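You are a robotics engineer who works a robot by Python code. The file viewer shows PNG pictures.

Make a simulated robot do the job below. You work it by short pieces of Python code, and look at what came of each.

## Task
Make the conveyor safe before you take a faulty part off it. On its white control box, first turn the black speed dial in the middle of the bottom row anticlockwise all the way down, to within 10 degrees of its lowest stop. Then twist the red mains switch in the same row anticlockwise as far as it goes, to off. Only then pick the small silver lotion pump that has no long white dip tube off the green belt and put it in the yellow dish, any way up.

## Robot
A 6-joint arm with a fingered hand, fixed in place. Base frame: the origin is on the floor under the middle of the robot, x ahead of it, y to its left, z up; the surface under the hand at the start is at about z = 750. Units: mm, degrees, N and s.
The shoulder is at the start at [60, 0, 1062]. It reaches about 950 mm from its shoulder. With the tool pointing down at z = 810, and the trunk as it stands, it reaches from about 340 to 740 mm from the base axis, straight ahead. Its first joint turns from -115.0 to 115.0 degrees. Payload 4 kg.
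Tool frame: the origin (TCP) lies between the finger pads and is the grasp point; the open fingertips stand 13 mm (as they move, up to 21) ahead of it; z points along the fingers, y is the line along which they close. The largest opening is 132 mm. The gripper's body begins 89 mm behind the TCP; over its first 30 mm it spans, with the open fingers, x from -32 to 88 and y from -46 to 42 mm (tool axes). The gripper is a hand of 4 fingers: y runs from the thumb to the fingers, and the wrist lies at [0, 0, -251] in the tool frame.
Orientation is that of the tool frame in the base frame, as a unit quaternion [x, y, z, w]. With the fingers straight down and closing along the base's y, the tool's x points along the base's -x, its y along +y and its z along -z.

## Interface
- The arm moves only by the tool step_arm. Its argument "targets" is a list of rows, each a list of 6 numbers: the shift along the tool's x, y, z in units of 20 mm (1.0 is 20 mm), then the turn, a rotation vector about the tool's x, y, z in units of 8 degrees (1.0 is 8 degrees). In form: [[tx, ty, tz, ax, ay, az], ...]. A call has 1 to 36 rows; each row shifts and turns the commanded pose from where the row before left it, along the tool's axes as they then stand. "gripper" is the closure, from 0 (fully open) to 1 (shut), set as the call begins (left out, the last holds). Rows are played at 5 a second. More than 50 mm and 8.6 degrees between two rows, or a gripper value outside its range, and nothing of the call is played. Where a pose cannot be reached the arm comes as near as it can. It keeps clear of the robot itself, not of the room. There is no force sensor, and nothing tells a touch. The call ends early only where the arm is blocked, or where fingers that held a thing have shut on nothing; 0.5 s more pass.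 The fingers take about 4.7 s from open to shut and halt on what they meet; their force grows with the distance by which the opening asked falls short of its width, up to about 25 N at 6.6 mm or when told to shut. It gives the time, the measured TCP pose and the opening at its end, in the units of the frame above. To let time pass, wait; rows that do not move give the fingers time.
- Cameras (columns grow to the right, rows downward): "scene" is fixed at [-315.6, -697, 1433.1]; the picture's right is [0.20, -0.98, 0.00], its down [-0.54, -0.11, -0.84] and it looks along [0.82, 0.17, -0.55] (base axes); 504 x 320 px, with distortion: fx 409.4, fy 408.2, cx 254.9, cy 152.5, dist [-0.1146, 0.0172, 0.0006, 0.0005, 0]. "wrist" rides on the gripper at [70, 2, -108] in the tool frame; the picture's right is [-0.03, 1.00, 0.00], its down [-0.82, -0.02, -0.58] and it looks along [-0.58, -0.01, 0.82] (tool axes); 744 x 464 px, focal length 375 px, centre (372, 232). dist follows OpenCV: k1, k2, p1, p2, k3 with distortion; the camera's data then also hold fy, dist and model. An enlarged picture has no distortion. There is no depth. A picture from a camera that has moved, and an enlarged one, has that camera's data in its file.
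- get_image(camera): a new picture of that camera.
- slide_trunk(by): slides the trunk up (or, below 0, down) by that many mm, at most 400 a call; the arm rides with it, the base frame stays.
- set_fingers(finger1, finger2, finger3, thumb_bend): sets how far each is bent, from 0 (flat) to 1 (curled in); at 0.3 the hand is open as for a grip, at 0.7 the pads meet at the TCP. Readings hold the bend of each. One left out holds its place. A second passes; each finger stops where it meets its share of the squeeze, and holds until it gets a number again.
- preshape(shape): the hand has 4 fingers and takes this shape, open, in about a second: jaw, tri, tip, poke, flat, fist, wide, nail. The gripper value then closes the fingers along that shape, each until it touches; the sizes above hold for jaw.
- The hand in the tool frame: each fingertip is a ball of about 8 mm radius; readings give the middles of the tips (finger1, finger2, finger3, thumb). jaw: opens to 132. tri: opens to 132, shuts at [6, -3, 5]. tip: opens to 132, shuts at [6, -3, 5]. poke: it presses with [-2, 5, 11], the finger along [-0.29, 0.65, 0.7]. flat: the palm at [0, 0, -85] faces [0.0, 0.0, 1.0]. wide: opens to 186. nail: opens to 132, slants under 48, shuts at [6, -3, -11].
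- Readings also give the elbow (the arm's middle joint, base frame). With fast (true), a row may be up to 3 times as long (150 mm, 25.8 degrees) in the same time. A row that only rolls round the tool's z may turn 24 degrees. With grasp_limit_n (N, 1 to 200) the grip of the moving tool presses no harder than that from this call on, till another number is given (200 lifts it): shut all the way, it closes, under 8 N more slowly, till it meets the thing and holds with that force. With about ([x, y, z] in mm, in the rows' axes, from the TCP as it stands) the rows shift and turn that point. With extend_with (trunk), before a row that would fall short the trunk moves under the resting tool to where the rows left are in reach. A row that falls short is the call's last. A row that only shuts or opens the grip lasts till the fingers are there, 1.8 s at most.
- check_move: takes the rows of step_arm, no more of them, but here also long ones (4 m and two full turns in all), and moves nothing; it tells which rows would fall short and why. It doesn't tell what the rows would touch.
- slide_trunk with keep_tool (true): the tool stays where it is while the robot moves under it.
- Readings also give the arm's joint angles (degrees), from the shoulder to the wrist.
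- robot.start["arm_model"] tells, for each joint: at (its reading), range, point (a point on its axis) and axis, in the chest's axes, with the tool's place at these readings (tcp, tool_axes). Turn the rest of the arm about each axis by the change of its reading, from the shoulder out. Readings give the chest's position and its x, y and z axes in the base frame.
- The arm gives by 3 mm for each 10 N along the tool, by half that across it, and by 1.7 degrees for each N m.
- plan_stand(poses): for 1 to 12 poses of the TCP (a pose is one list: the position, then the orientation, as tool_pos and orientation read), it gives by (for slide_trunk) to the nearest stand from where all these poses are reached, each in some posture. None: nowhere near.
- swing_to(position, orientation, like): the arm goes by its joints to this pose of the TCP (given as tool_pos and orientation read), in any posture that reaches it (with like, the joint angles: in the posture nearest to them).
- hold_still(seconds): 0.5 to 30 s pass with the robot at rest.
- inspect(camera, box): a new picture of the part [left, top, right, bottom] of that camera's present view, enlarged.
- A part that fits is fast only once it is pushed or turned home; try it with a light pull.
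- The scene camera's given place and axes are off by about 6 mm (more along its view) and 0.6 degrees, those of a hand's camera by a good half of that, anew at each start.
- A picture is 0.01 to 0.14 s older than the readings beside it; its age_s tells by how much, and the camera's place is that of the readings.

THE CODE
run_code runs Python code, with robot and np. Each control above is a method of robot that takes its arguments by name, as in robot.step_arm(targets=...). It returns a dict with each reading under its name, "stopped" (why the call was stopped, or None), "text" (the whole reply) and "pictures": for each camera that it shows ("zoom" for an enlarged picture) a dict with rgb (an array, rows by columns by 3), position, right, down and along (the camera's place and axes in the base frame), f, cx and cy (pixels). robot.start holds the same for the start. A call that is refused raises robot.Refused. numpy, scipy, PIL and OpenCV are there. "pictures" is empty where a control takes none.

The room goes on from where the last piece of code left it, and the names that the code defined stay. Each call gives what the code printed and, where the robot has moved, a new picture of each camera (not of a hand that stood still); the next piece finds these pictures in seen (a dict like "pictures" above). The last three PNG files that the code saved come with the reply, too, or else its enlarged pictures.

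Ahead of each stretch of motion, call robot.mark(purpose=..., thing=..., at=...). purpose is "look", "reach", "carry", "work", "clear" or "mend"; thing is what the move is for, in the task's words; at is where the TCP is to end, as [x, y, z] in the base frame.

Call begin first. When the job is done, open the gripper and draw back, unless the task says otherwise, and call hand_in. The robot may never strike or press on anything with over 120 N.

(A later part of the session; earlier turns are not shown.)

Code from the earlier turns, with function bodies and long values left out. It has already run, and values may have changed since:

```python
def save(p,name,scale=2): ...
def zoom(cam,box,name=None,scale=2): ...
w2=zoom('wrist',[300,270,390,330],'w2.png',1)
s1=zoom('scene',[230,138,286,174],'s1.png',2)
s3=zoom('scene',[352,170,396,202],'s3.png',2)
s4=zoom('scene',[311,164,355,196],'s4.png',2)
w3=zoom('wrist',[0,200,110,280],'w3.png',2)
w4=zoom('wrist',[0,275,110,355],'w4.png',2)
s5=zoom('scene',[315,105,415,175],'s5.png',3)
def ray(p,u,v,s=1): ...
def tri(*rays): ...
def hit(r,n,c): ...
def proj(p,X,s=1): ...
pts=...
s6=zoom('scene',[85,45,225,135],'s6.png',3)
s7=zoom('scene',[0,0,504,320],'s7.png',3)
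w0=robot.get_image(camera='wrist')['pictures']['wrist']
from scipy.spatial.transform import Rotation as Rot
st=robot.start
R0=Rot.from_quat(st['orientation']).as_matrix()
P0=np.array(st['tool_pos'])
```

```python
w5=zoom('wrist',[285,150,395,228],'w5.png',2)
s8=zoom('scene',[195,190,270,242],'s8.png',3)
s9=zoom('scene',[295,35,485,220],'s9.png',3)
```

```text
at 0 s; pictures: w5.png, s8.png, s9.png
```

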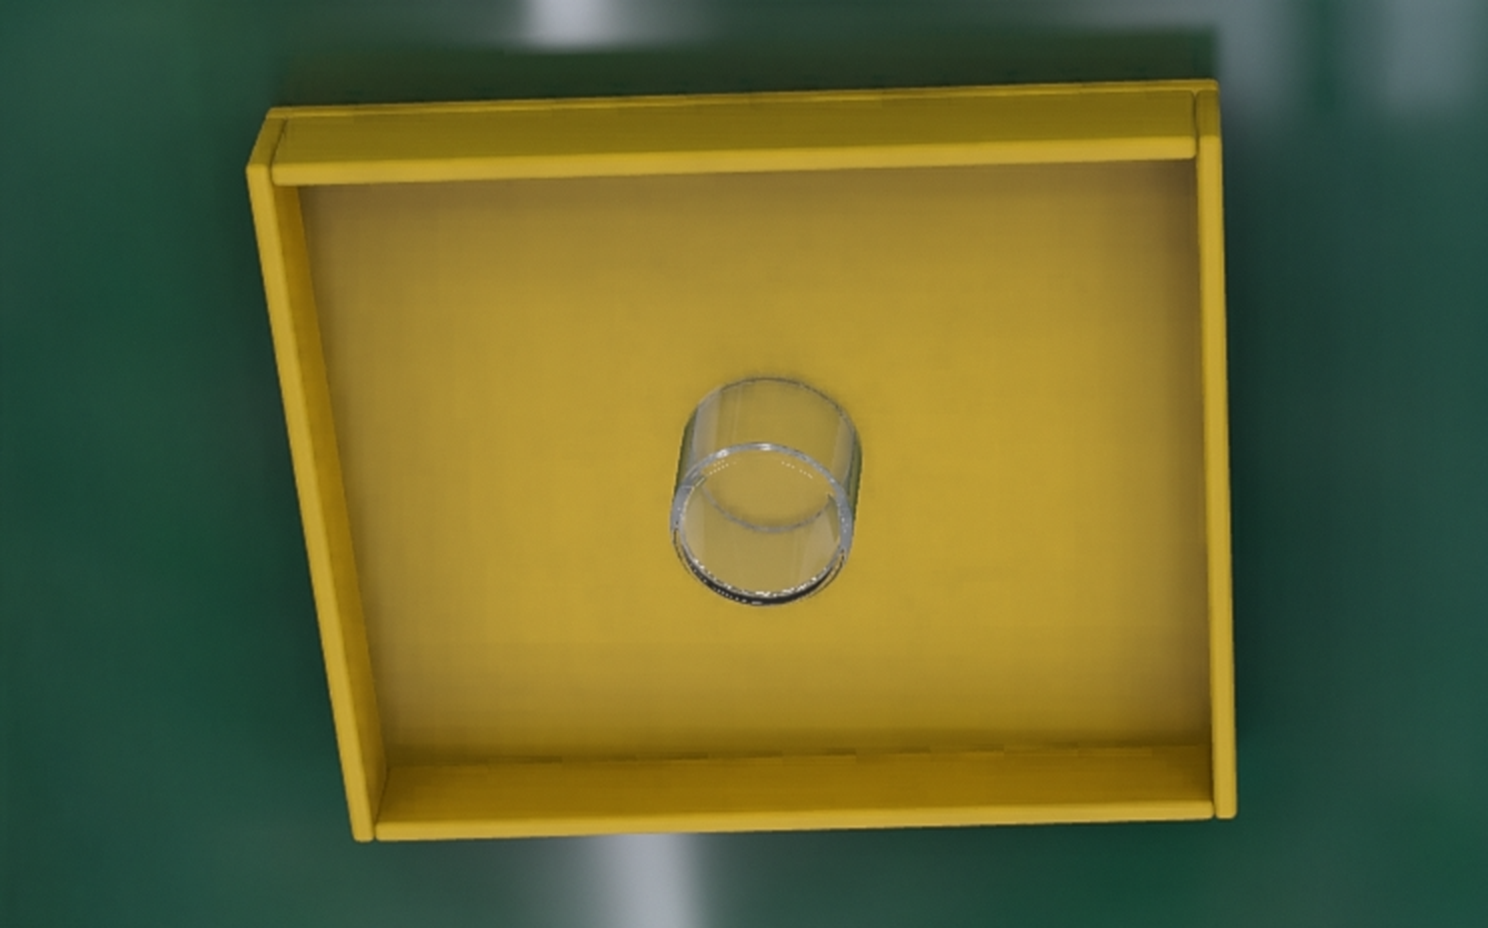

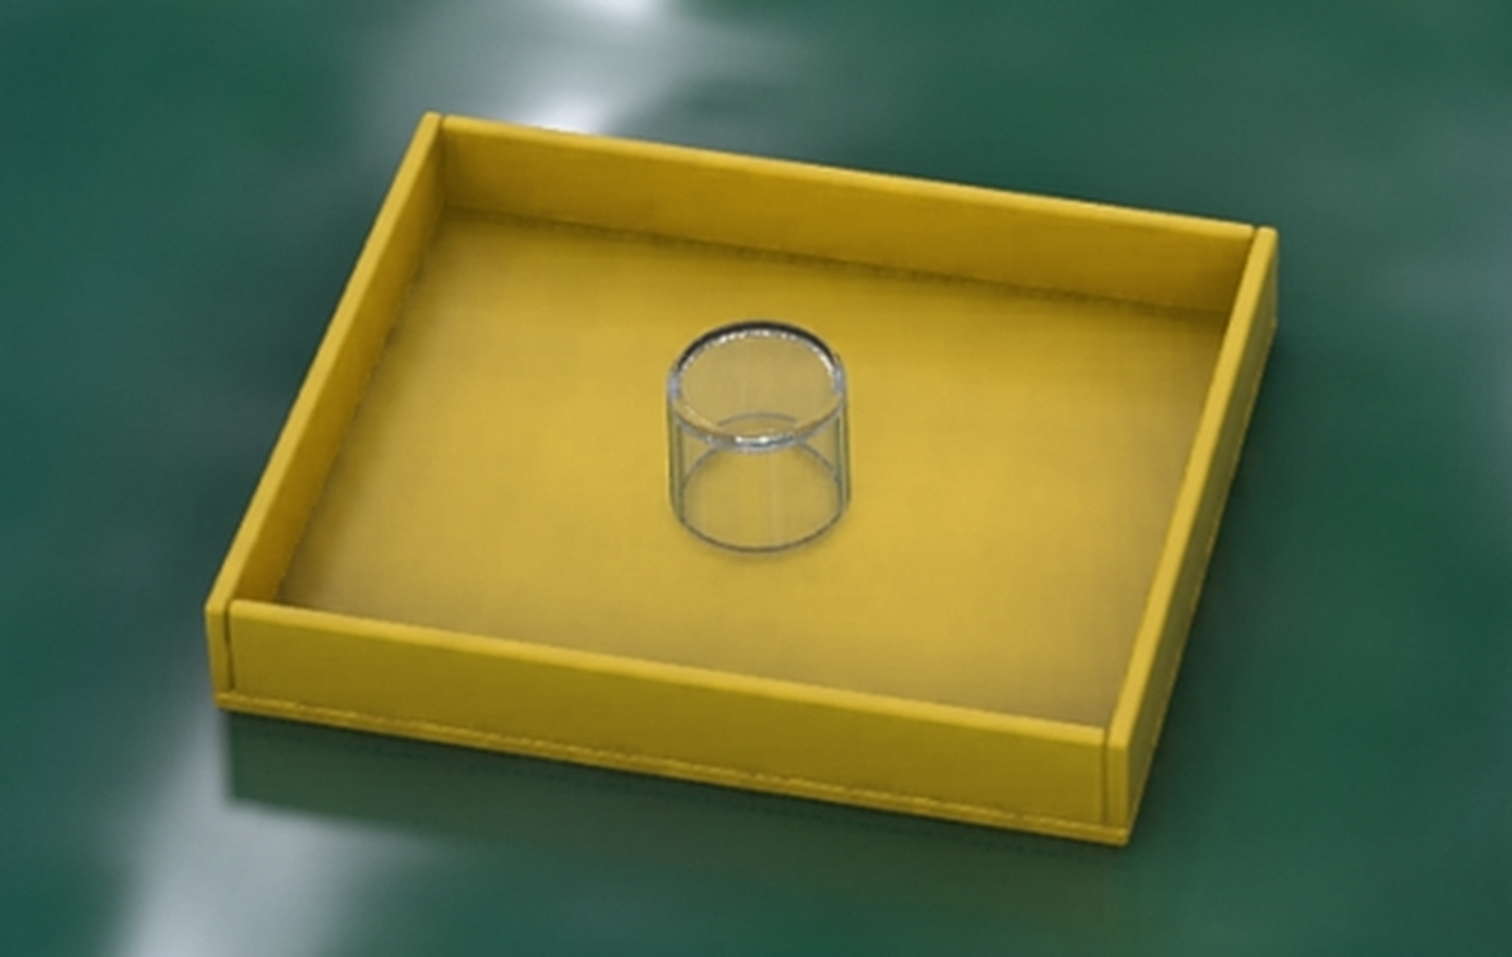

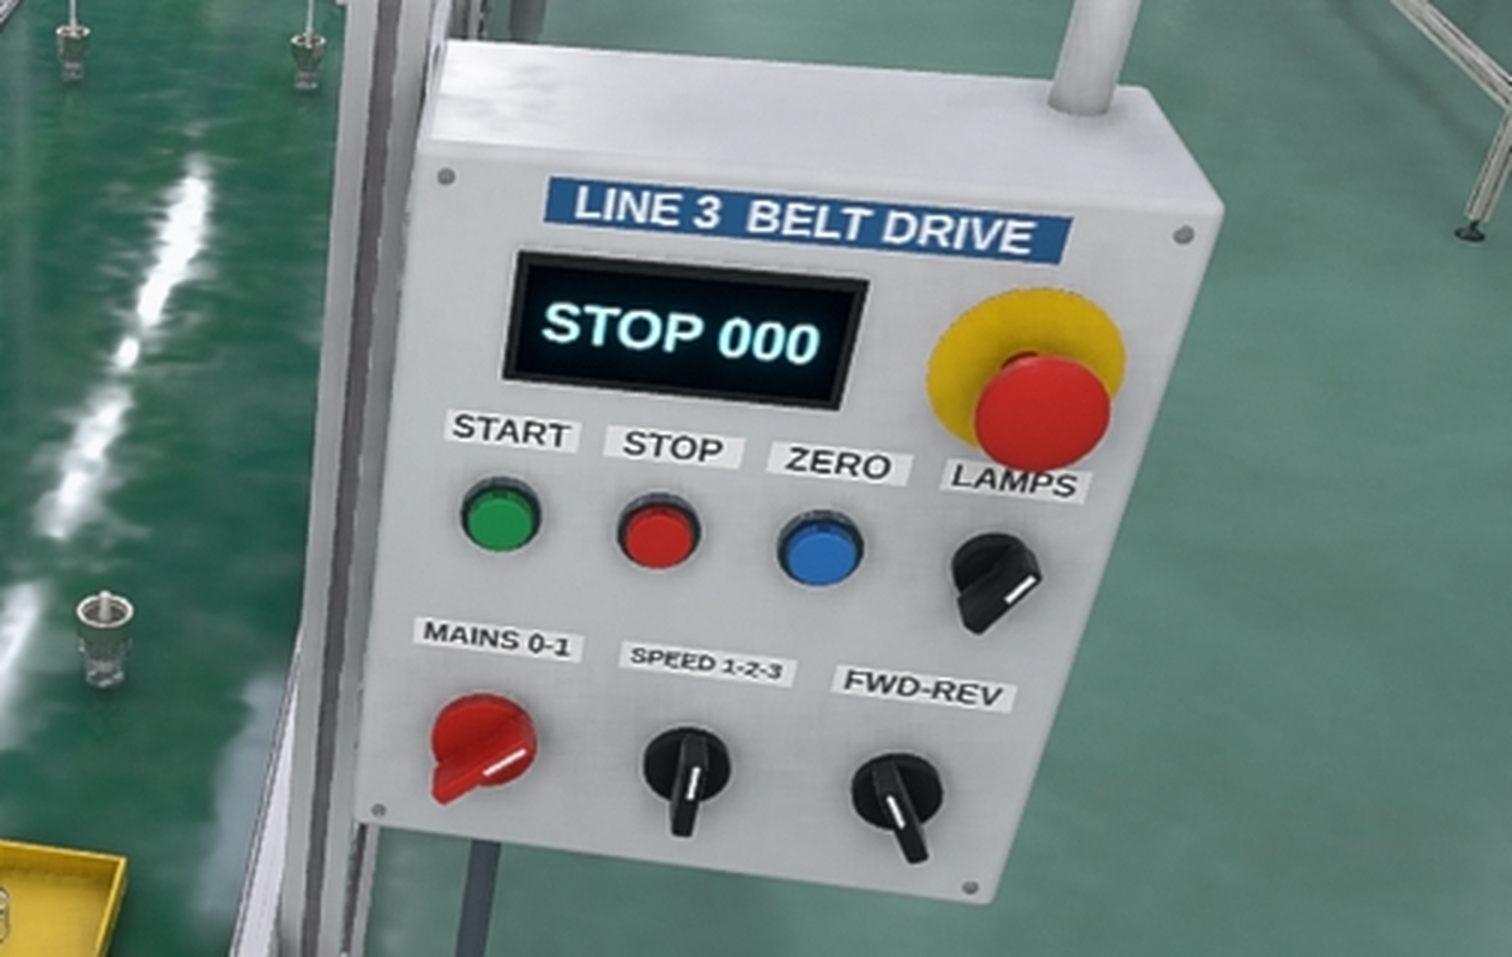

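```python
from scipy.optimize import least_squares
OBS=[]  # name, cam, pic, u, v, s, sigma(px in shown picture)
def ob(n,cam,p,u,v,s,sg=2.5): OBS.append((n,cam,{k:p[k] for k in p if k!='rgb'},u,v,s,sg))
for n,a,b in [('START bl',(w4,657,638,2),(s5,206,188,3)),('START tl',(w4,532,786,2),(s5,216,106,3)),
 ('SPEED bl',(w3,524,685,2),(s5,680,804,3)),('SPEED tl',(w3,422,778,2),(s5,692,733,3)),
 ('MAINS br',(w3,690,681,2),(s5,577,793,3)),('MAINS tr',(w3,593,774,2),(s5,588,720,3)),
 ('dmt',(w3,191,283,2),(s3,531,281,2)),('dmb',(w3,318,188,2),(s3,506,403,2)),('rmt',(w3,931,248,2),(s4,671,335,2)),
 ('pump tip',(w2,347,322,1),(s1,484,201,2)),('pump rim',(w2,351,287,1),(s1,485,260,2)),
 ('d_nr',(w5,248,166,2),(s8,1128,742,3)),('d_nl',(w5,1221,137,2),(s8,205,606,3)),
 ('d_fr',(w5,355,842,2),(s8,1278,228,3)),('d_fl',(w5,1236,817,2),(s8,426,111,3)),
 ('d_nrb',(w5,270,108,2),(s8,1128,845,3)),('d_nlb',(w5,1217,79,2),(s8,217,708,3)),
 ('cap top',(w5,762,526,2),(s8,757,382,3))]:
    ob(n,'wrist',*a); ob(n,'scene',*b)
for n,u,v in [('sc_tl',446,177),('sc_tr',1183,235),('sc_bl',378,810),('sc_br',970,887)]: ob(n,'scene',s9,u,v,3,1.5)
FIX={}
nom=[[18,74,5],[-18,74,5],[-18,-74,5],[18,-74,5]]
for i,(uv) in enumerate([(236,660),(362,548),(1313,645),(1232,766)]):
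    FIX['t%d'%i]=P0+R0@np.array(nom[i]); ob('t%d'%i,'scene',s6,*uv,3,8)
def corr(p,c):
    q=dict(p); M=np.array([p['right'],p['down'],p['along']]).T
    q['position']=p['position']+M@c[:3]; M2=M@Rot.from_rotvec(np.radians(c[3:6])).as_matrix()
    q['right'],q['down'],q['along']=M2.T; return q
def BA(verbose=True):
    global CAL,PT,YAW
    names=sorted({o[0] for o in OBS}-set(FIX))
    x0=np.zeros(13+3*len(names))
    for i,n in enumerate(names):
        rs=[ray(o[2],*o[3:6]) for o in OBS if o[0]==n]
        x0[13+3*i:16+3*i]=tri(*rs)[0] if len({tuple(r[0]) for r in rs})>1 else hit(rs[0],[1,0,0],340)
    def un(x):
        P={n:x[13+3*i:16+3*i] for i,n in enumerate(names)};P.update(FIX)
        return {'scene':x[:6],'wrist':x[6:12]},P,np.radians(x[12])
    def f(x):
        C,P,yw=un(x); r=[]
        for n,cam,p,u,v,s,sg in OBS: r+=list((proj(corr(p,C[cam]),P[n],s)-[u,v])/sg)
        r+=list(x[:6]/[4,4,7,.4,.4,.4])+list(x[6:12]/[2.2,2.2,3.5,.22,.22,.22])
        nn=np.array([np.cos(yw),np.sin(yw),0]); tt=np.array([-np.sin(yw),np.cos(yw),0])
        pl=[n for n in P if n[:3] in('sc_','STA','SPE','MAI','FWD','STO','ZER')]
        m=np.mean([P[n]@nn for n in pl]); r+=[(P[n]@nn-m)/.3 for n in pl]
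        r+=[(P['sc_tl']-P['sc_tr'])[2]/.2,(P['sc_bl']-P['sc_br'])[2]/.2,(P['sc_tl']-P['sc_bl'])@tt/.2,(P['sc_tr']-P['sc_br'])@tt/.2]
        zs=[P[n][2] for n in('d_nr','d_nl','d_fr','d_fl')]; r+=list((zs-np.mean(zs))/.3)
        r+=[(P['d_nrb'][2]-750)/4]
        return np.array(r)
    s=least_squares(f,x0); CAL,PT,YAW=un(s.x)
    cov=np.linalg.inv(s.jac.T@s.jac); sd=np.sqrt(np.diag(cov))
    print('cost',s.cost,len(s.fun),CAL,'yaw',np.degrees(YAW),sd[:13])
    if verbose:
        for i,n in enumerate(names): print(n,PT[n],sd[13+3*i:16+3*i])
    for i,o in enumerate(OBS):
        if np.abs(s.fun[2*i:2*i+2]).max()>2: print('res',o[0],o[1],s.fun[2*i:2*i+2])
BA()
```

```text
cost 7.555427650608753 119 {'scene': array([ 1.79, -1.6 ,  9.19, -0.64, -0.25, -0.49]), 'wrist': array([ 1.33,  0.18, -5.53, -0.16, -0.11,  0.16])} yaw 0.6003648553155984 [1.95 1.63 3.44 0.15 0.17 0.14 1.51 1.38 1.96 0.16 0.15 0.16 0.33]
MAINS br [ 334.2  -749.91  992.1 ] [2.86 1.91 1.97]
MAINS tr [ 334.2  -749.65 1004.02] [2.85 1.9  1.91]
SPEED bl [ 334.27 -763.84  992.18] [2.88 1.98 1.97]
SPEED tl [ 334.27 -763.69 1003.98] [2.88 1.97 1.92]
START bl [ 333.38 -690.45 1080.72] [2.75 1.61 1.61]
START tl [ 333.48 -690.38 1092.56] [2.75 1.61 1.56]
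cap top [ 395.82 -497.85  771.28] [3.3  1.47 3.24]
d_fl [ 445.58 -437.68  765.92] [3.54 1.62 3.2 ]
d_fr [ 446.39 -557.47  765.91] [3.57 1.6  3.2 ]
d_nl [ 345.95 -438.14  765.92] [3.   1.48 3.18]
d_nlb [ 346.51 -438.32  747.53] [3.1  1.49 3.34]
d_nr [ 346.72 -557.95  765.96] [3.04 1.44 3.18]
d_nrb [ 346.97 -558.03  748.03] [3.04 1.45 3.19]
dmb [ 308.64 -795.21  954.65] [2.88 2.11 2.15]
dmt [ 308.76 -795.1   969.1 ] [2.86 2.1  2.08]
pump rim [ 616.28 -511.59  795.63] [5.   1.92 3.8 ]
pump tip [ 615.13 -511.61  807.5 ] [4.97 1.91 3.71]
rmt [ 308.31 -733.19  967.1 ] [2.78 1.81 2.05]
sc_bl [ 333.43 -681.24  909.1 ] [2.76 1.61 2.45]
sc_br [ 335.76 -908.3   909.08] [3.25 2.75 2.45]
sc_tl [ 333.42 -681.25 1177.76] [2.76 1.6  1.39]
sc_tr [ 335.78 -908.3  1177.75] [3.27 2.74 1.4 ]
at 0 s; pictures: none, as the robot has not moved
```

```python
def S(p): return corr(p,CAL['scene'])
def W(p): return corr(p,CAL['wrist'])
X=[1,0,0]
print('dial blade top face')
for uv in [(489,262),(575,272),(430,546),(514,558)]: print(hit(ray(S(s3),*uv,2),X,309.3))
print('dial disc')
for uv in [(322,278),(669,290)]: print(hit(ray(S(s3),*uv,2),X,328.5))
print('blade root top', hit(ray(S(s3),525,155,2),[0,0,1],971))
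print('red top face')
for uv in [(657,290),(706,342),(298,505),(345,556),(671,335),(515,427)]: print(hit(ray(S(s4),*uv,2),X,308.6))
print('red disc')
for uv in [(299,295),(721,315)]: print(hit(ray(S(s4),*uv,2),X,327.5))
print('fwd', [hit(ray(S(s9),*uv,3),X,310) for uv in [(890,797),(901,825),(918,861)]])
print('lamps', [hit(ray(S(s9),*uv,3),X,310) for uv in [(1033,578),(1008,602)]])
# gantry
print('left post at rail', [hit(ray(S(s7),*uv,3),[0,0,1],760) for uv in [(335,578),(360,552)]])
print('rails', [hit(ray(W(w0),*uv,2),[0,0,1],760) for uv in [(412,0),(452,0),(632,888),(648,888),(1192,0),(1236,0),(955,900),(972,900)]])
print('right post (wrist)', [hit(ray(W(w0),*uv,2),[0,1,0],-640) for uv in [(502,368),(520,440),(423,520),(410,680)]])
print('left post (wrist)', [hit(ray(W(w0),*uv,2),[0,1,0],-200) for uv in [(1350,620),(1345,740),(1487,800),(1480,925)]])
g1=zoom('scene',[50,0,200,95],'g1.png',3)
g2=zoom('scene',[70,130,170,210],'g2.png',3)
g3=zoom('scene',[250,170,350,320],'g3.png',3)
```

```text
dial blade top face
[ 309.3  -791.13  970.22]
[ 309.3  -798.86  970.33]
[ 309.3  -791.27  935.89]
[ 309.3  -799.06  935.8 ]
dial disc
[ 328.5  -779.13  951.46]
[ 328.5  -810.87  955.32]
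blade root top [ 325.72 -794.81  971.  ]
red top face
[ 308.6  -731.33  971.88]
[ 308.6  -736.48  966.6 ]
[ 308.6  -701.1   940.98]
[ 308.6  -706.12  935.54]
[ 308.6  -733.22  966.89]
[ 308.6  -720.26  953.75]
red disc
[ 327.5  -698.82  951.74]
[ 327.5  -738.68  955.83]
fwd [array([ 310.  , -863.79,  966.25]), array([ 310.  , -870.21,  954.21]), array([ 310.  , -879.59,  938.65])]
lamps [array([ 310.  , -888.35, 1064.28]), array([ 310.  , -882.98, 1053.9 ])]
left post at rail [array([ 391.2 , -155.05,  760.  ]), array([ 430.27, -158.6 ,  760.  ])]
rails [array([ 140.2 , -637.02,  760.  ]), array([ 140.85, -613.79,  760.  ]), array([1197.14, -630.24,  760.  ]), array([1197.72, -607.91,  760.  ]), array([ 152.89, -184.56,  760.  ]), array([ 153.61, -159.06,  760.  ]), array([1243.9 , -175.09,  760.  ]), array([1244.52, -150.95,  760.  ])]
right post (wrist) [array([ 385.56, -640.  ,  750.42]), array([ 453.86, -640.  ,  749.08]), array([ 390.16, -640.  ,  930.25]), array([ 450.03, -640.  ,  998.26])]
left post (wrist) [array([ 351.42, -200.  , 1055.85]), array([ 395.33, -200.  , 1082.02]), array([ 358.18, -200.  , 1130.42]), array([ 396.21, -200.  , 1153.16])]
at 0 s; pictures: g1.png, g2.png, g3.png
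```

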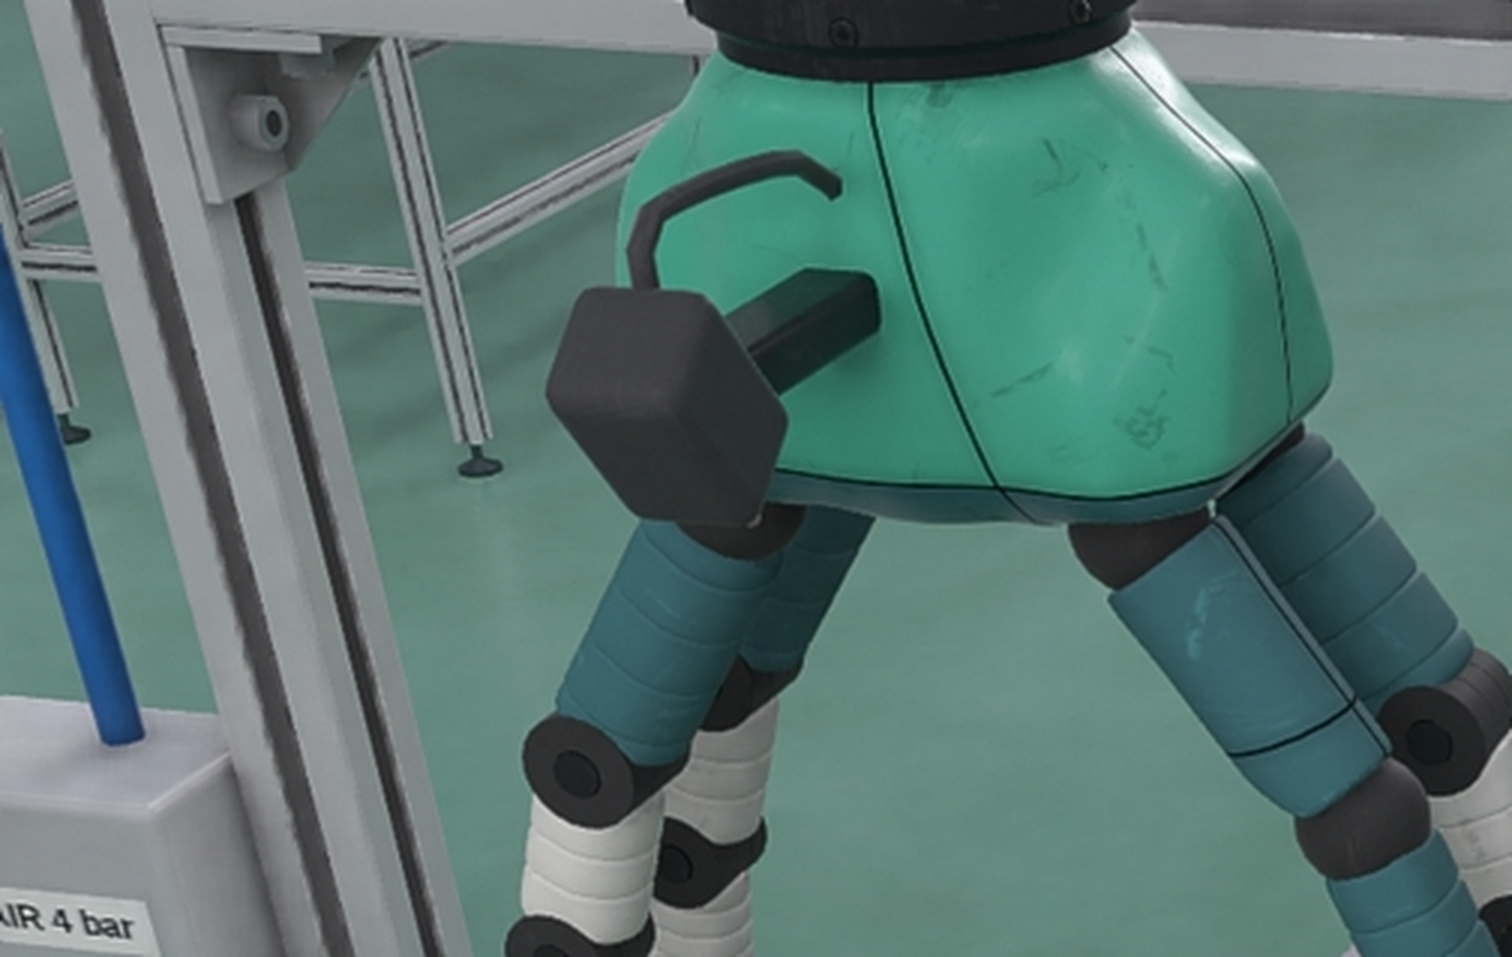

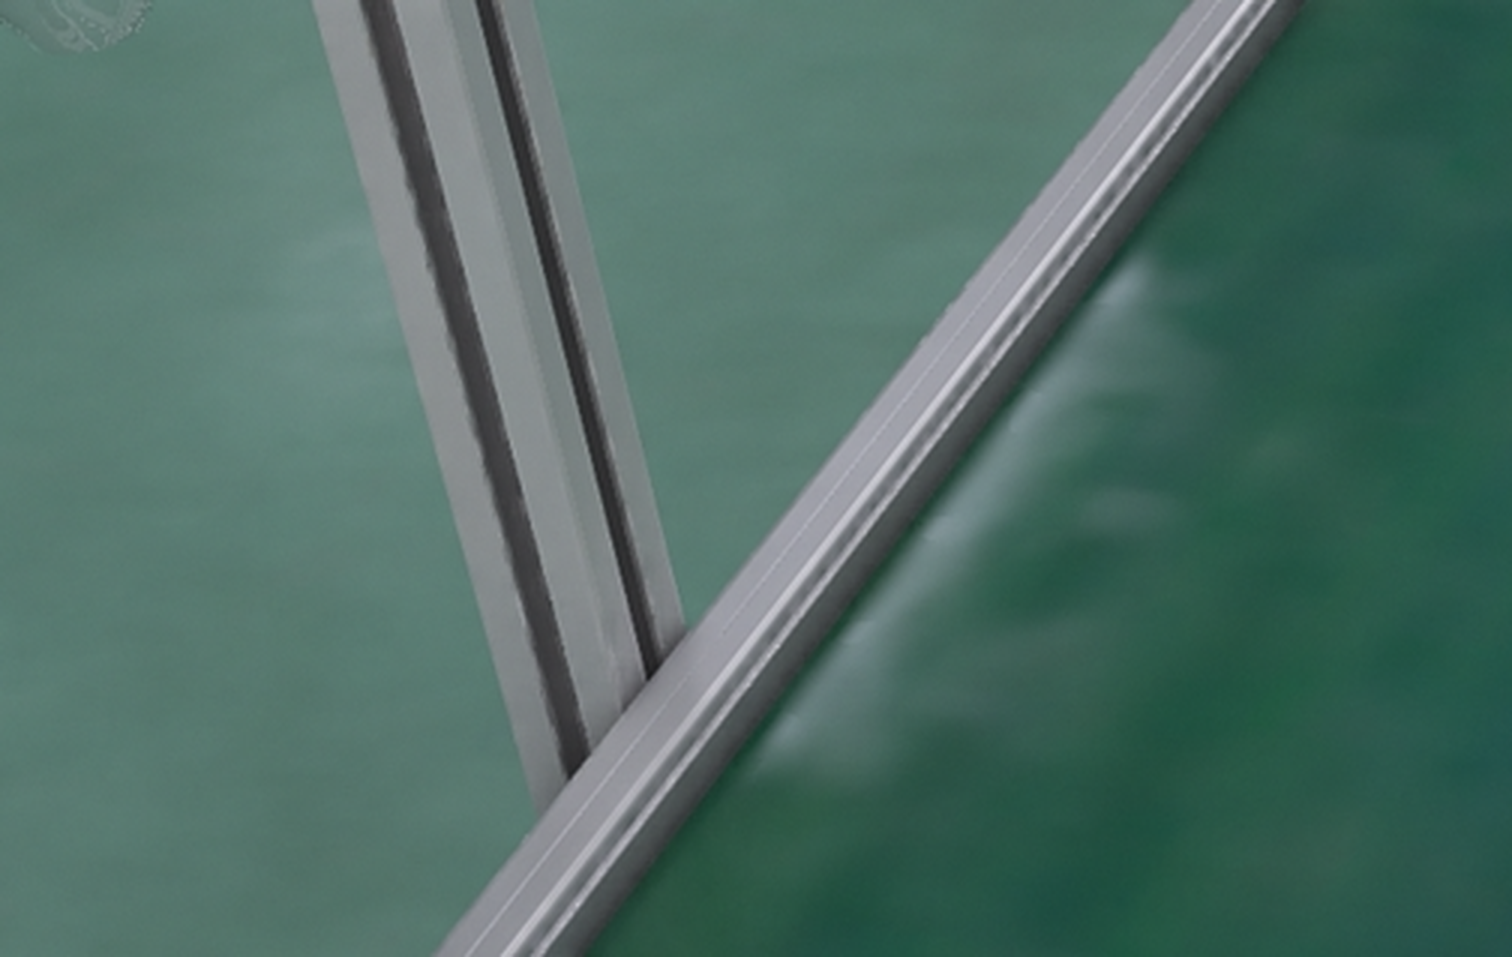

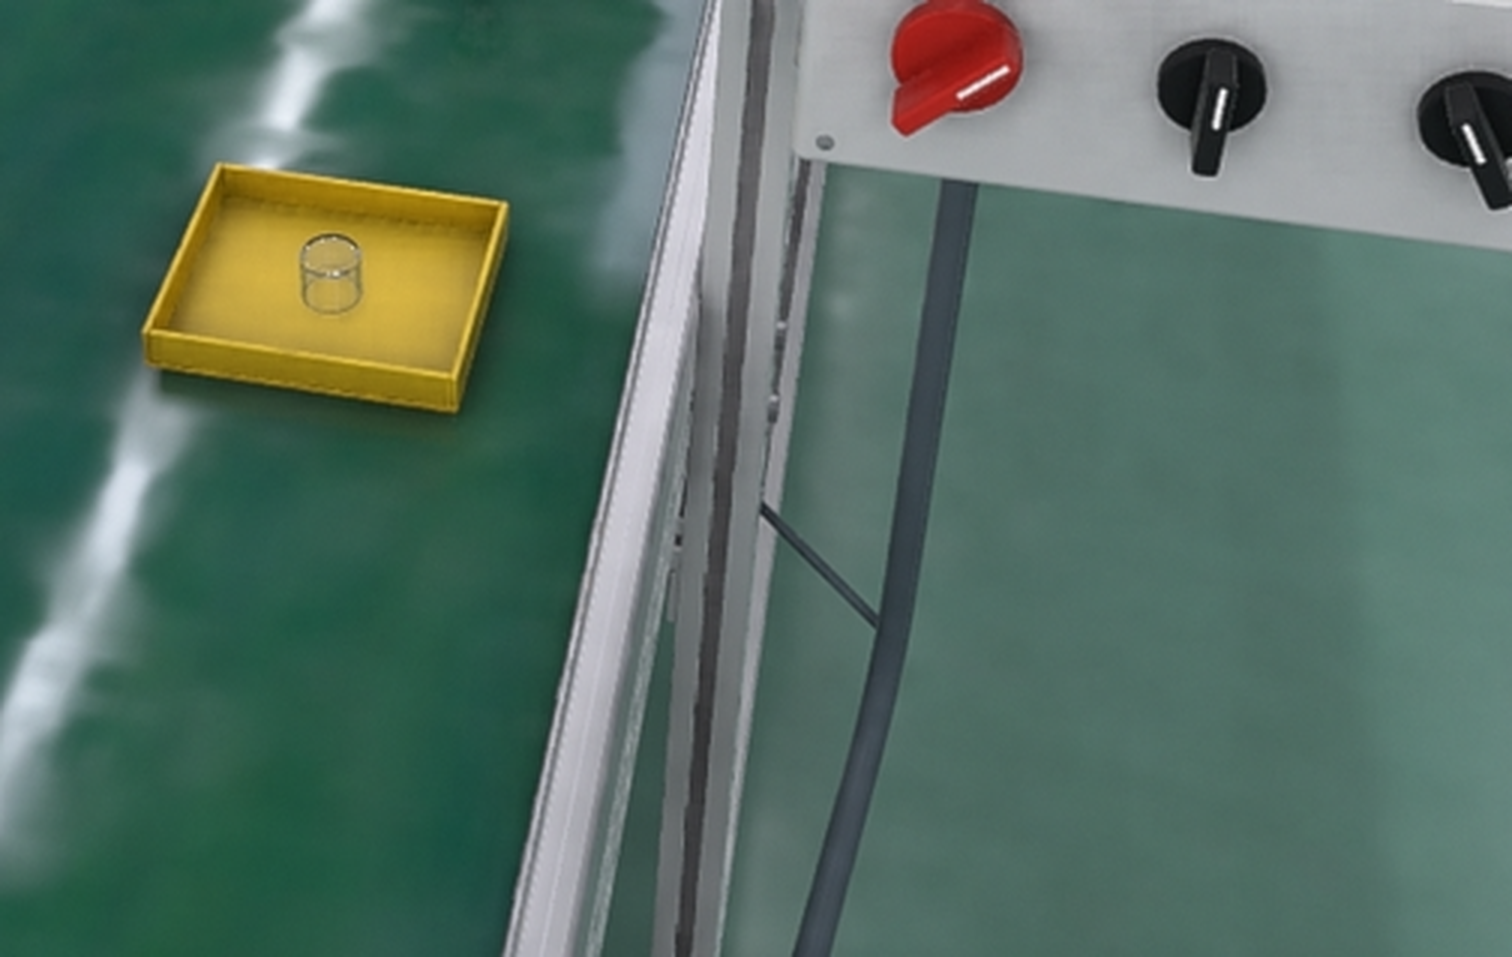

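```python
AM=robot.start['arm_model']; Q0=np.array(AM['at']); AX=np.array(AM['axis']); AP=np.array(AM['point']); RG=np.array(AM['range'])
J=[0,1,3,4,5,6]
def fk(q,cz,full=False):
    R=np.eye(3);t=np.zeros(3);pts=[]
    for i in range(7):
        pts.append(R@AP[i]+t+[0,0,cz])
        if i==2: continue
        Ri=Rot.from_rotvec(AX[i]/np.linalg.norm(AX[i])*np.radians(q[i]-Q0[i])).as_matrix()
        t=t+R@(AP[i]-Ri@AP[i]);R=R@Ri
    p=R@np.array(AM['tcp'])+t+[0,0,cz]; Rt=R@np.array(AM['tool_axes']).T
    return (p,Rt,np.array(pts)) if full else (p,Rt)
def ik(p,R,cz,q0):
    def f(x):
        q=np.zeros(7);q[J]=x;a,b=fk(q,cz)
        return np.r_[a-p,200*Rot.from_matrix(R.T@b).as_rotvec()]
    lo=RG[J,0].copy();lo[2]=13
    s=least_squares(f,np.clip(np.array(q0,float)[J],lo+.01,RG[J,1]-.01),bounds=(lo,RG[J,1]))
    q=np.zeros(7);q[J]=s.x;return q,float(np.linalg.norm(s.fun))
def frame(z,xhint):
    z=np.array(z,float);z/=np.linalg.norm(z);x=np.array(xhint,float);x=x-z*(x@z);x/=np.linalg.norm(x)
    return np.array([x,np.cross(z,x),z]).T
def RV(ax,deg): ax=np.array(ax,float); return Rot.from_rotvec(ax/np.linalg.norm(ax)*np.radians(deg)).as_matrix()
N=np.array([np.cos(YAW),np.sin(YAW),0])  # into the panel
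def knobR(theta): # x along pointer, z into panel, y to the right; theta clockwise as seen
    return frame(N,[0,0,1])@RV([0,0,1],theta)
def knobpose(C,theta,A,B,rho,pinch,back=0):
    K=knobR(theta); R=K@RV([0,1,0],-B)@RV([1,0,0],-A)
    return C+K@np.array([rho,0,-back])-R@np.array(pinch,float),R
DC=np.array([316,-795,953.3]); MC=np.array([315.5,-718.7,953.7])
for cz in (1062,1000,960):
    print(cz)
    for th in (0,-30,-45,-60,-70):
        p,R=knobpose(DC,th,27,15,-7,[18,14,4]); q,e=ik(p,R,cz,[85,80,0,40,-90,60,0]); w=p-251*R[:,2]
        print(' dial',th,p,R[:,2],q,round(e,2),np.linalg.norm(w-[60,0,cz]).round(1))
    for th in (45,0,-45,-55):
        p,R=knobpose(MC,th,17,0,0,[0,8,6]); q,e=ik(p,R,cz,[85,80,0,40,-90,60,0]); w=p-251*R[:,2]
        print(' mains',th,p,R[:,2],q,round(e,2),np.linalg.norm(w-[60,0,cz]).round(1))
print('crossbar',[hit(ray(S(s7),*uv,3),X,395) for uv in [(222,14),(914,54),(905,112),(236,68)]])
print('regulator',[hit(ray(S(s7),*uv,3),X,385) for uv in [(107,238),(208,260),(225,317),(40,270)]])
print('robot body',[hit(ray(S(s7),43,645,3),[0,1,0],y) for y in (-50,-100,-150,-200)])
def pq(p,R): return list(map(float,np.r_[p,Rot.from_matrix(R).as_quat()]))
ps=[pq(*knobpose(DC,th,27,15,-7,[18,14,4])) for th in (0,-30,-60)]+[pq(*knobpose(MC,th,17,0,0,[0,8,6])) for th in (45,0,-50)]
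print(robot.plan_stand(poses=ps)['text'])
b1=zoom('scene',[0,170,110,290],'b1.png',2)
```

```text
1062
 dial 0 [ 313.89 -780.73  928.19] [ 0.87 -0.44 -0.23] [ 86.89  78.94   0.    40.27  92.63  57.23 -33.31] 0.0 674.3
 dial -30 [ 314.04 -795.2   924.41] [ 0.87 -0.5   0.03] [ 86.9   89.04   0.    30.11 109.08  62.41 -67.55] 0.0 686.2
 dial -45 [ 314.12 -802.67  925.44] [ 0.87 -0.48  0.16] [ 86.65  98.68   0.    13.   112.44  62.81 -75.73] 8.43 706.7
 dial -60 [ 314.19 -809.62  928.37] [ 0.87 -0.42  0.28] [ 86.25 100.08   0.    13.   -61.41 -65.33  87.78] 26.56 734.5
 dial -70 [ 314.23 -813.73  931.28] [ 0.86 -0.36  0.35] [ 86.1  100.61   0.    13.   -58.73 -67.22  77.93] 40.06 755.7
 mains 45 [ 312.03 -712.09  960.35] [ 0.96 -0.2  -0.21] [  89.05   74.16    0.     46.34  -94.2   -73.25 -164.85] 0.0 664.7
 mains 0 [ 312.   -709.33  953.7 ] [ 0.96 -0.28  0.  ] [ 89.03  75.76   0.    55.07 101.56  76.95 -42.17] 0.0 647.7
 mains -45 [ 312.03 -712.09  947.05] [ 0.96 -0.2   0.21] [ 89.05  89.87   0.    32.79 -73.17 -86.13 101.73] 0.0 683.5
 mains -55 [ 312.04 -713.34  946.  ] [ 0.96 -0.16  0.24] [ 89.04  98.99   0.    13.   -73.22 -85.57 102.35] 1.51 696.5
1000
 dial 0 [ 313.89 -780.73  928.19] [ 0.87 -0.44 -0.23] [ 86.89  72.48   0.    43.04  90.24  57.13 -28.9 ] 0.0 670.2
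 dial -30 [ 314.04 -795.2   924.41] [ 0.87 -0.5   0.03] [ 86.9   79.97   0.    39.17 109.07  62.4  -67.53] 0.0 675.9
 dial -45 [ 314.12 -802.67  925.44] [ 0.87 -0.48  0.16] [ 86.95  92.47   0.    16.08 110.6   63.69 -72.26] 0.0 693.9
 dial -60 [ 314.19 -809.62  928.37] [ 0.87 -0.42  0.28] [ 86.51  95.46   0.    13.   116.7   65.47 -87.64] 16.94 719.8
 dial -70 [ 314.23 -813.73  931.28] [ 0.86 -0.36  0.35] [ 86.3   96.14   0.    13.   -60.15 -67.29  82.13] 30.07 740.2
 mains 45 [ 312.03 -712.09  960.35] [ 0.96 -0.2  -0.21] [  89.05   68.38    0.     47.33  -95.61  -73.66 -159.88] 0.0 662.9
 mains 0 [ 312.   -709.33  953.7 ] [ 0.96 -0.28  0.  ] [ 89.03  68.86   0.    58.4  100.73  76.26 -38.57] 0.0 640.2
 mains -45 [ 312.03 -712.09  947.05] [ 0.96 -0.2   0.21] [ 89.04  80.57   0.    42.4  106.85  86.22 -78.57] 0.0 671.1
 mains -55 [ 312.04 -713.34  946.  ] [ 0.96 -0.16  0.24] [ 89.05  85.36   0.    32.77 107.06  87.7  -83.52] 0.0 683.5
960
 dial 0 [ 313.89 -780.73  928.19] [ 0.87 -0.44 -0.23] [ 86.89  69.16   0.    42.8   87.95  57.19 -24.67] 0.0 670.6
 dial -30 [ 314.04 -795.2   924.41] [ 0.87 -0.5   0.03] [ 86.9   75.47   0.    41.75 108.11  61.79 -65.47] 0.0 672.2
 dial -45 [ 314.12 -802.67  925.44] [ 0.87 -0.48  0.16] [ 86.95  84.23   0.    27.46 112.01  64.84 -75.51] 0.0 688.4
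 dial -60 [ 314.19 -809.62  928.37] [ 0.87 -0.42  0.28] [ 86.63  92.36   0.    13.   115.42  65.18 -84.54] 12.49 713.0
 dial -70 [ 314.23 -813.73  931.28] [ 0.86 -0.36  0.35] [ 86.4   93.13   0.    13.   118.88  66.94 -95.04] 25.34 732.8
 mains 45 [ 312.03 -712.09  960.35] [ 0.96 -0.2  -0.21] [  89.05   65.41    0.     46.22  -96.79  -74.11 -155.65] 0.0 664.9
 mains 0 [ 312.   -709.33  953.7 ] [ 0.96 -0.28  0.  ] [ 89.03  64.98   0.    59.11  99.95  75.69 -35.35] 0.0 638.6
 mains -45 [ 312.03 -712.09  947.05] [ 0.96 -0.2   0.21] [ 89.04  75.81   0.    45.55 106.74  85.75 -77.03] 0.0 666.0
 mains -55 [ 312.04 -713.34  946.  ] [ 0.96 -0.16  0.24] [ 89.05  79.96   0.    37.51 107.03  87.51 -82.91] 0.0 677.9
crossbar [array([ 395.  , -180.8 , 1248.06]), array([ 395.  , -640.35, 1248.8 ]), array([ 395.  , -637.51, 1213.94]), array([ 395.  , -181.19, 1212.89])]
regulator [array([ 385.  ,  -41.36, 1080.38]), array([ 385.  , -123.97, 1070.34]), array([ 385.  , -124.41, 1022.6 ]), array([ 385.  ,   30.54, 1046.84])]
robot body [array([191.34, -50.  , 841.28]), array([ 152.84, -100.  ,  886.73]), array([ 114.35, -150.  ,  932.17]), array([  75.85, -200.  ,  977.62])]
by: None
at 0 s; pictures: scene, wrist, b1.png
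```

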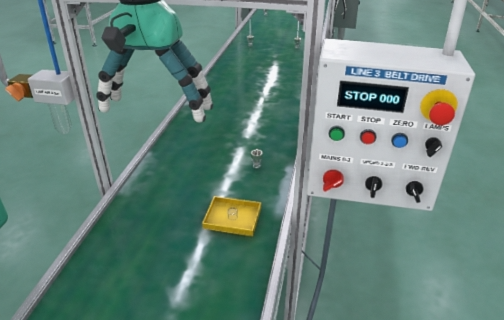

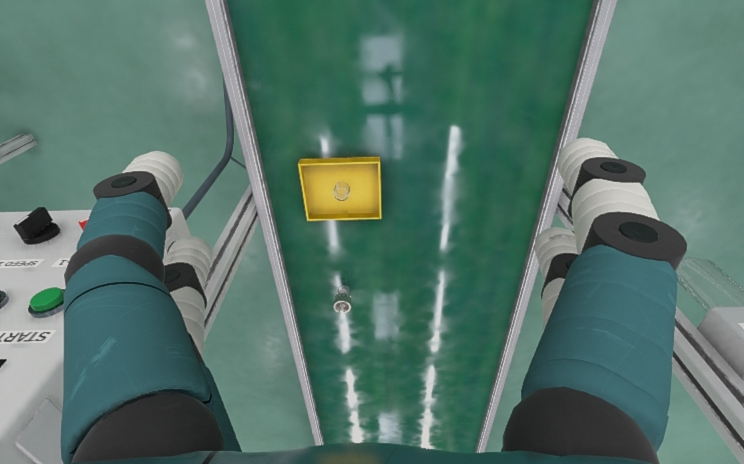

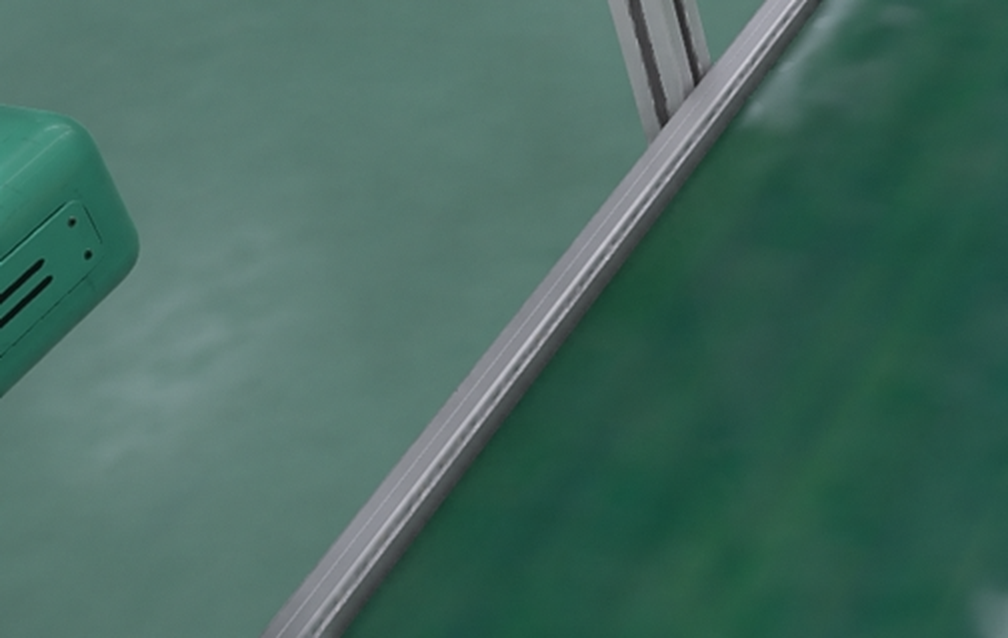

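```python
for n,uv,xt in [('f1 mid',(225,342),28),('f1 dist',(199,548),27),('th dist',(1179,648),27),('f3 mid',(1162,307),-8),('f3 dist',(1259,528),-9),('th mid',(1087,392),18),('th base',(845,62),18)]:
    print(n,R0.T@(hit(ray(S(s6),*uv,3),R0[:,0],R0[:,0]@P0+xt)-P0))
for cz in (980,950):
  for A,B,rho in ((27,21,5),(28,20,6),(29,20,0)):
    print(cz,A,B,rho); q=[87,70,0,42,90,57,-25]
    for th in (0,-30,-45,-60,-70):
        p,R=knobpose(DC,th,A,B,rho,[18,14,4]); q,e=ik(p,R,cz,q); w=p-251*R[:,2]
        print(' dial',th,p,w,q,round(e,2),np.linalg.norm(w-[60,0,cz]).round(1))
for ths in ((0,-30,-45),(0,-30,-55),(0,-30,-60),(0,-30,-65)):
    ps=[pq(*knobpose(DC,th,28,20,6,[18,14,4])) for th in ths]+[pq(*knobpose(MC,th,17,0,0,[0,8,6])) for th in (45,0,-50)]
    print(ths,robot.plan_stand(poses=ps)['text'])
```

```text
f1 mid [ 28.    58.14 -48.67]
f1 dist [ 27.    69.74 -16.96]
th dist [ 27.   -71.18 -17.09]
f3 mid [ -8.   -59.54 -49.39]
f3 dist [ -9.   -70.55 -17.39]
th mid [ 18.   -58.2  -48.23]
th base [ 18.   -30.36 -90.1 ]
980 27 21 5
 dial 0 [ 312.01 -780.75  940.5 ] [ 102.04 -668.99 1020.64] [ 86.43  68.19   0.    42.16  81.09  54.79 -22.1 ] 0.0 671.5
 dial -30 [ 312.09 -789.07  935.07] [ 101.86 -652.5   947.5 ] [ 86.36  70.39   0.    51.77 108.97  57.92 -72.68] 0.0 654.7
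 dial -45 [ 312.14 -793.99  934.14] [ 101.93 -658.94  910.24] [ 86.39  75.7    0.    46.81 116.36  63.51 -89.09] 0.0 663.9
 dial -60 [ 312.2  -798.98  934.52] [ 102.1  -674.79  875.91] [ 86.46  84.69   0.    32.32 119.53  67.67 -98.45] 0.0 684.1
 dial -70 [ 312.23 -802.19  935.49] [ 102.26 -690.09  855.82] [ 86.36  94.45   0.    13.   119.45  66.46 -99.06] 5.49 702.4
980 28 20 6
 dial 0 [ 312.55 -780.8   941.35] [ 103.07 -665.15 1017.14] [ 86.32  67.39   0.    44.67  83.82  53.9  -24.58] 0.0 667.6
 dial -30 [ 312.63 -788.68  935.83] [ 102.93 -650.92  942.55] [ 86.26  70.56   0.    52.39 110.93  58.68 -73.88] 0.0 653.4
 dial -45 [ 312.68 -793.42  934.78] [ 103.01 -658.69  905.05] [ 86.3   76.25   0.    46.59 117.7   64.46 -89.48] 0.0 664.3
 dial -60 [ 312.74 -798.27  934.99] [ 103.19 -675.89  870.84] [ 86.37  85.97   0.    30.31 120.26  68.26 -97.7 ] 0.0 686.0
 dial -70 [ 312.77 -801.4   935.83] [ 103.36 -692.06  851.02] [ 86.23  94.77   0.    13.   120.59  67.15 -99.33] 7.36 705.3
980 29 20 0
 dial 0 [ 312.79 -780.85  935.26] [ 105.23 -661.33 1010.34] [ 86.12  66.94   0.    47.03  85.85  52.64 -27.25] 0.0 663.6
 dial -30 [ 312.9  -791.77  930.59] [ 105.12 -651.01  934.77] [ 86.07  71.4    0.    52.03 112.47  58.43 -75.06] 0.0 654.1
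 dial -45 [ 312.96 -797.76  930.51] [ 105.23 -660.79  897.56] [ 86.11  77.65   0.    44.76 118.76  64.11 -89.63] 0.0 667.4
 dial -60 [ 313.02 -803.56  932.  ] [ 105.43 -679.86  864.15] [ 86.21  89.47   0.    23.38 120.2   66.51 -94.99] 0.0 691.2
 dial -70 [ 313.06 -807.13  933.8 ] [ 105.61 -697.12  845.13] [  85.95   95.09    0.     13.    122.01   66.38 -100.2 ] 11.49 711.5
950 27 21 5
 dial 0 [ 312.01 -780.75  940.5 ] [ 102.04 -668.99 1020.64] [ 86.43  66.37   0.    40.48  78.68  55.41 -17.9 ] 0.0 674.0
 dial -30 [ 312.09 -789.07  935.07] [ 101.86 -652.5   947.5 ] [ 86.36  67.59   0.    52.17 107.52  57.17 -69.98] 0.0 653.9
 dial -45 [ 312.14 -793.99  934.14] [ 101.93 -658.94  910.24] [ 86.39  72.52   0.    48.2  115.54  62.72 -87.28] 0.0 661.5
 dial -60 [ 312.2  -798.98  934.52] [ 102.1  -674.79  875.91] [ 86.46  80.67   0.    35.84 119.35  67.42 -97.97] 0.0 680.2
 dial -70 [ 312.23 -802.19  935.49] [ 102.26 -690.09  855.82] [ 86.45  92.07   0.    13.   118.44  66.05 -96.72] 2.38 697.8
950 28 20 6
 dial 0 [ 312.55 -780.8   941.35] [ 103.07 -665.15 1017.14] [ 86.32  65.45   0.    43.22  81.39  54.34 -20.43] 0.0 669.9
 dial -30 [ 312.63 -788.68  935.83] [ 102.93 -650.92  942.55] [ 86.26  67.71   0.    52.9  109.57  57.86 -71.3 ] 0.0 652.4
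 dial -45 [ 312.68 -793.42  934.78] [ 103.01 -658.69  905.05] [ 86.3   73.01   0.    48.12 116.96  63.67 -87.79] 0.0 661.6
 dial -60 [ 312.74 -798.27  934.99] [ 103.19 -675.89  870.84] [ 86.37  81.72   0.    34.35 120.19  68.16 -97.51] 0.0 681.9
 dial -70 [ 312.77 -801.4   935.83] [ 103.36 -692.06  851.02] [ 86.32  92.41   0.    13.   119.64  66.72 -97.04] 4.15 700.4
950 29 20 0
 dial 0 [ 312.79 -780.85  935.26] [ 105.23 -661.33 1010.34] [ 86.12  64.87   0.    45.84  83.39  52.94 -23.18] 0.0 665.6
 dial -30 [ 312.9  -791.77  930.59] [ 105.12 -651.01  934.77] [ 86.07  68.47   0.    52.72 111.18  57.6  -72.61] 0.0 652.8
 dial -45 [ 312.96 -797.76  930.51] [ 105.23 -660.79  897.56] [ 86.11  74.31   0.    46.55 118.08  63.38 -88.11] 0.0 664.4
 dial -60 [ 313.02 -803.56  932.  ] [ 105.43 -679.86  864.15] [ 86.21  84.35   0.    29.48 120.57  67.01 -95.91] 0.0 686.8
 dial -70 [ 313.06 -807.13  933.8 ] [ 105.61 -697.12  845.13] [ 86.04  92.75   0.    13.   121.08  65.95 -97.97] 8.15 706.4
(0, -30, -45) by: None
(0, -30, -55) by: None
(0, -30, -60) by: None
(0, -30, -65) by: None
at 0 s; pictures: scene, wrist
```

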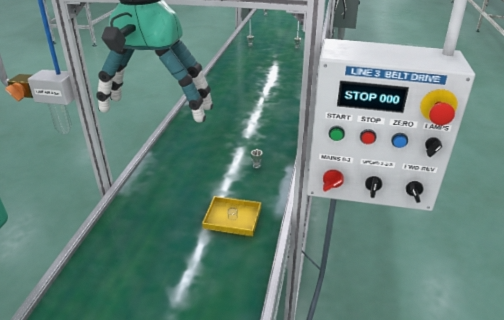

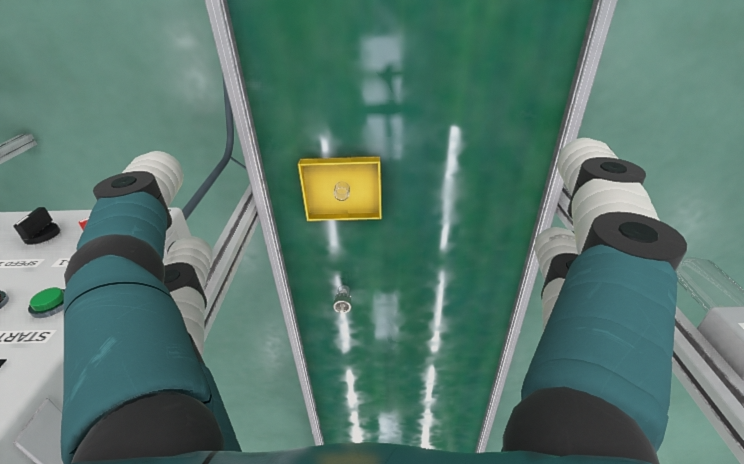

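```python
def rows_from(poses,p,R):
    rows=[]
    for p2,R2 in poses:
        rows.append(list(map(float,np.r_[R.T@(p2-p)/20,np.degrees(Rot.from_matrix(R.T@R2).as_rotvec())/8]))); p,R=p2,R2
    return rows
for nm,pp in [('dial %d'%th,knobpose(DC,th,28,20,6,[18,14,4])) for th in (0,-30,-45,-60)]+[('mains %d'%th,knobpose(MC,th,17,0,0,[0,8,6])) for th in (45,0,-45,-50)]:
    print(nm,robot.plan_stand(poses=[pq(*pp)])['text'])
p,R=knobpose(DC,0,28,20,6,[18,14,4]); q1,e=ik(p,R,1061.5,[87,70,0,42,90,57,-25]); print(q1,e)
path=[fk(Q0+(q1-Q0)*s,1061.5) for s in np.linspace(0,1,25)[1:]]+[knobpose(DC,th,28,20,6,[18,14,4]) for th in range(-5,-61,-5)]
print(robot.check_move(targets=rows_from(path,P0,R0))['text'])
print([(i+1,np.linalg.norm(p-251*R[:,2]-[60,0,1061.5]).round(0)) for i,(p,R) in enumerate(path)])
```

```text
dial 0 by: None
dial -30 by: -100.0
dial -45 by: None
dial -60 by: None
mains 45 by: None
mains 0 by: -100.0
mains -45 by: None
mains -50 by: None
[ 86.32  74.5    0.    44.41  88.85  53.46 -33.06] 1.6621921511620545e-12
would fall short: row 36 (row 36: the arm is stretched; short by 3.0 mm and 4.0 degrees; the last pose is in reach with the trunk moved by -50.0 mm; with extend_with the robot looks for a place from which the rows are in reach)
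fingertips at the last pose, as now bent (base frame): [[289.0, -810.0, 1008.0], [277.0, -840.0, 991.0], [342.0, -794.0, 866.0], [354.0, -765.0, 883.0]]
[(1, np.float64(584.0)), (2, np.float64(589.0)), (3, np.float64(593.0)), (4, np.float64(598.0)), (5, np.float64(602.0)), (6, np.float64(607.0)), (7, np.float64(611.0)), (8, np.float64(615.0)), (9, np.float64(619.0)), (10, np.float64(623.0)), (11, np.float64(627.0)), (12, np.float64(631.0)), (13, np.float64(635.0)), (14, np.float64(638.0)), (15, np.float64(642.0)), (16, np.float64(645.0)), (17, np.float64(648.0)), (18, np.float64(651.0)), (19, np.float64(654.0)), (20, np.float64(657.0)), (21, np.float64(660.0)), (22, np.float64(663.0)), (23, np.float64(666.0)), (24, np.float64(668.0)), (25, np.float64(664.0)), (26, np.float64(661.0)), (27, np.float64(659.0)), (28, np.float64(659.0)), (29, np.float64(661.0)), (30, np.float64(663.0)), (31, np.float64(667.0)), (32, np.float64(672.0)), (33, np.float64(678.0)), (34, np.float64(686.0)), (35, np.float64(694.0)), (36, np.float64(704.0))]
at 0 s; pictures: scene, wrist
```

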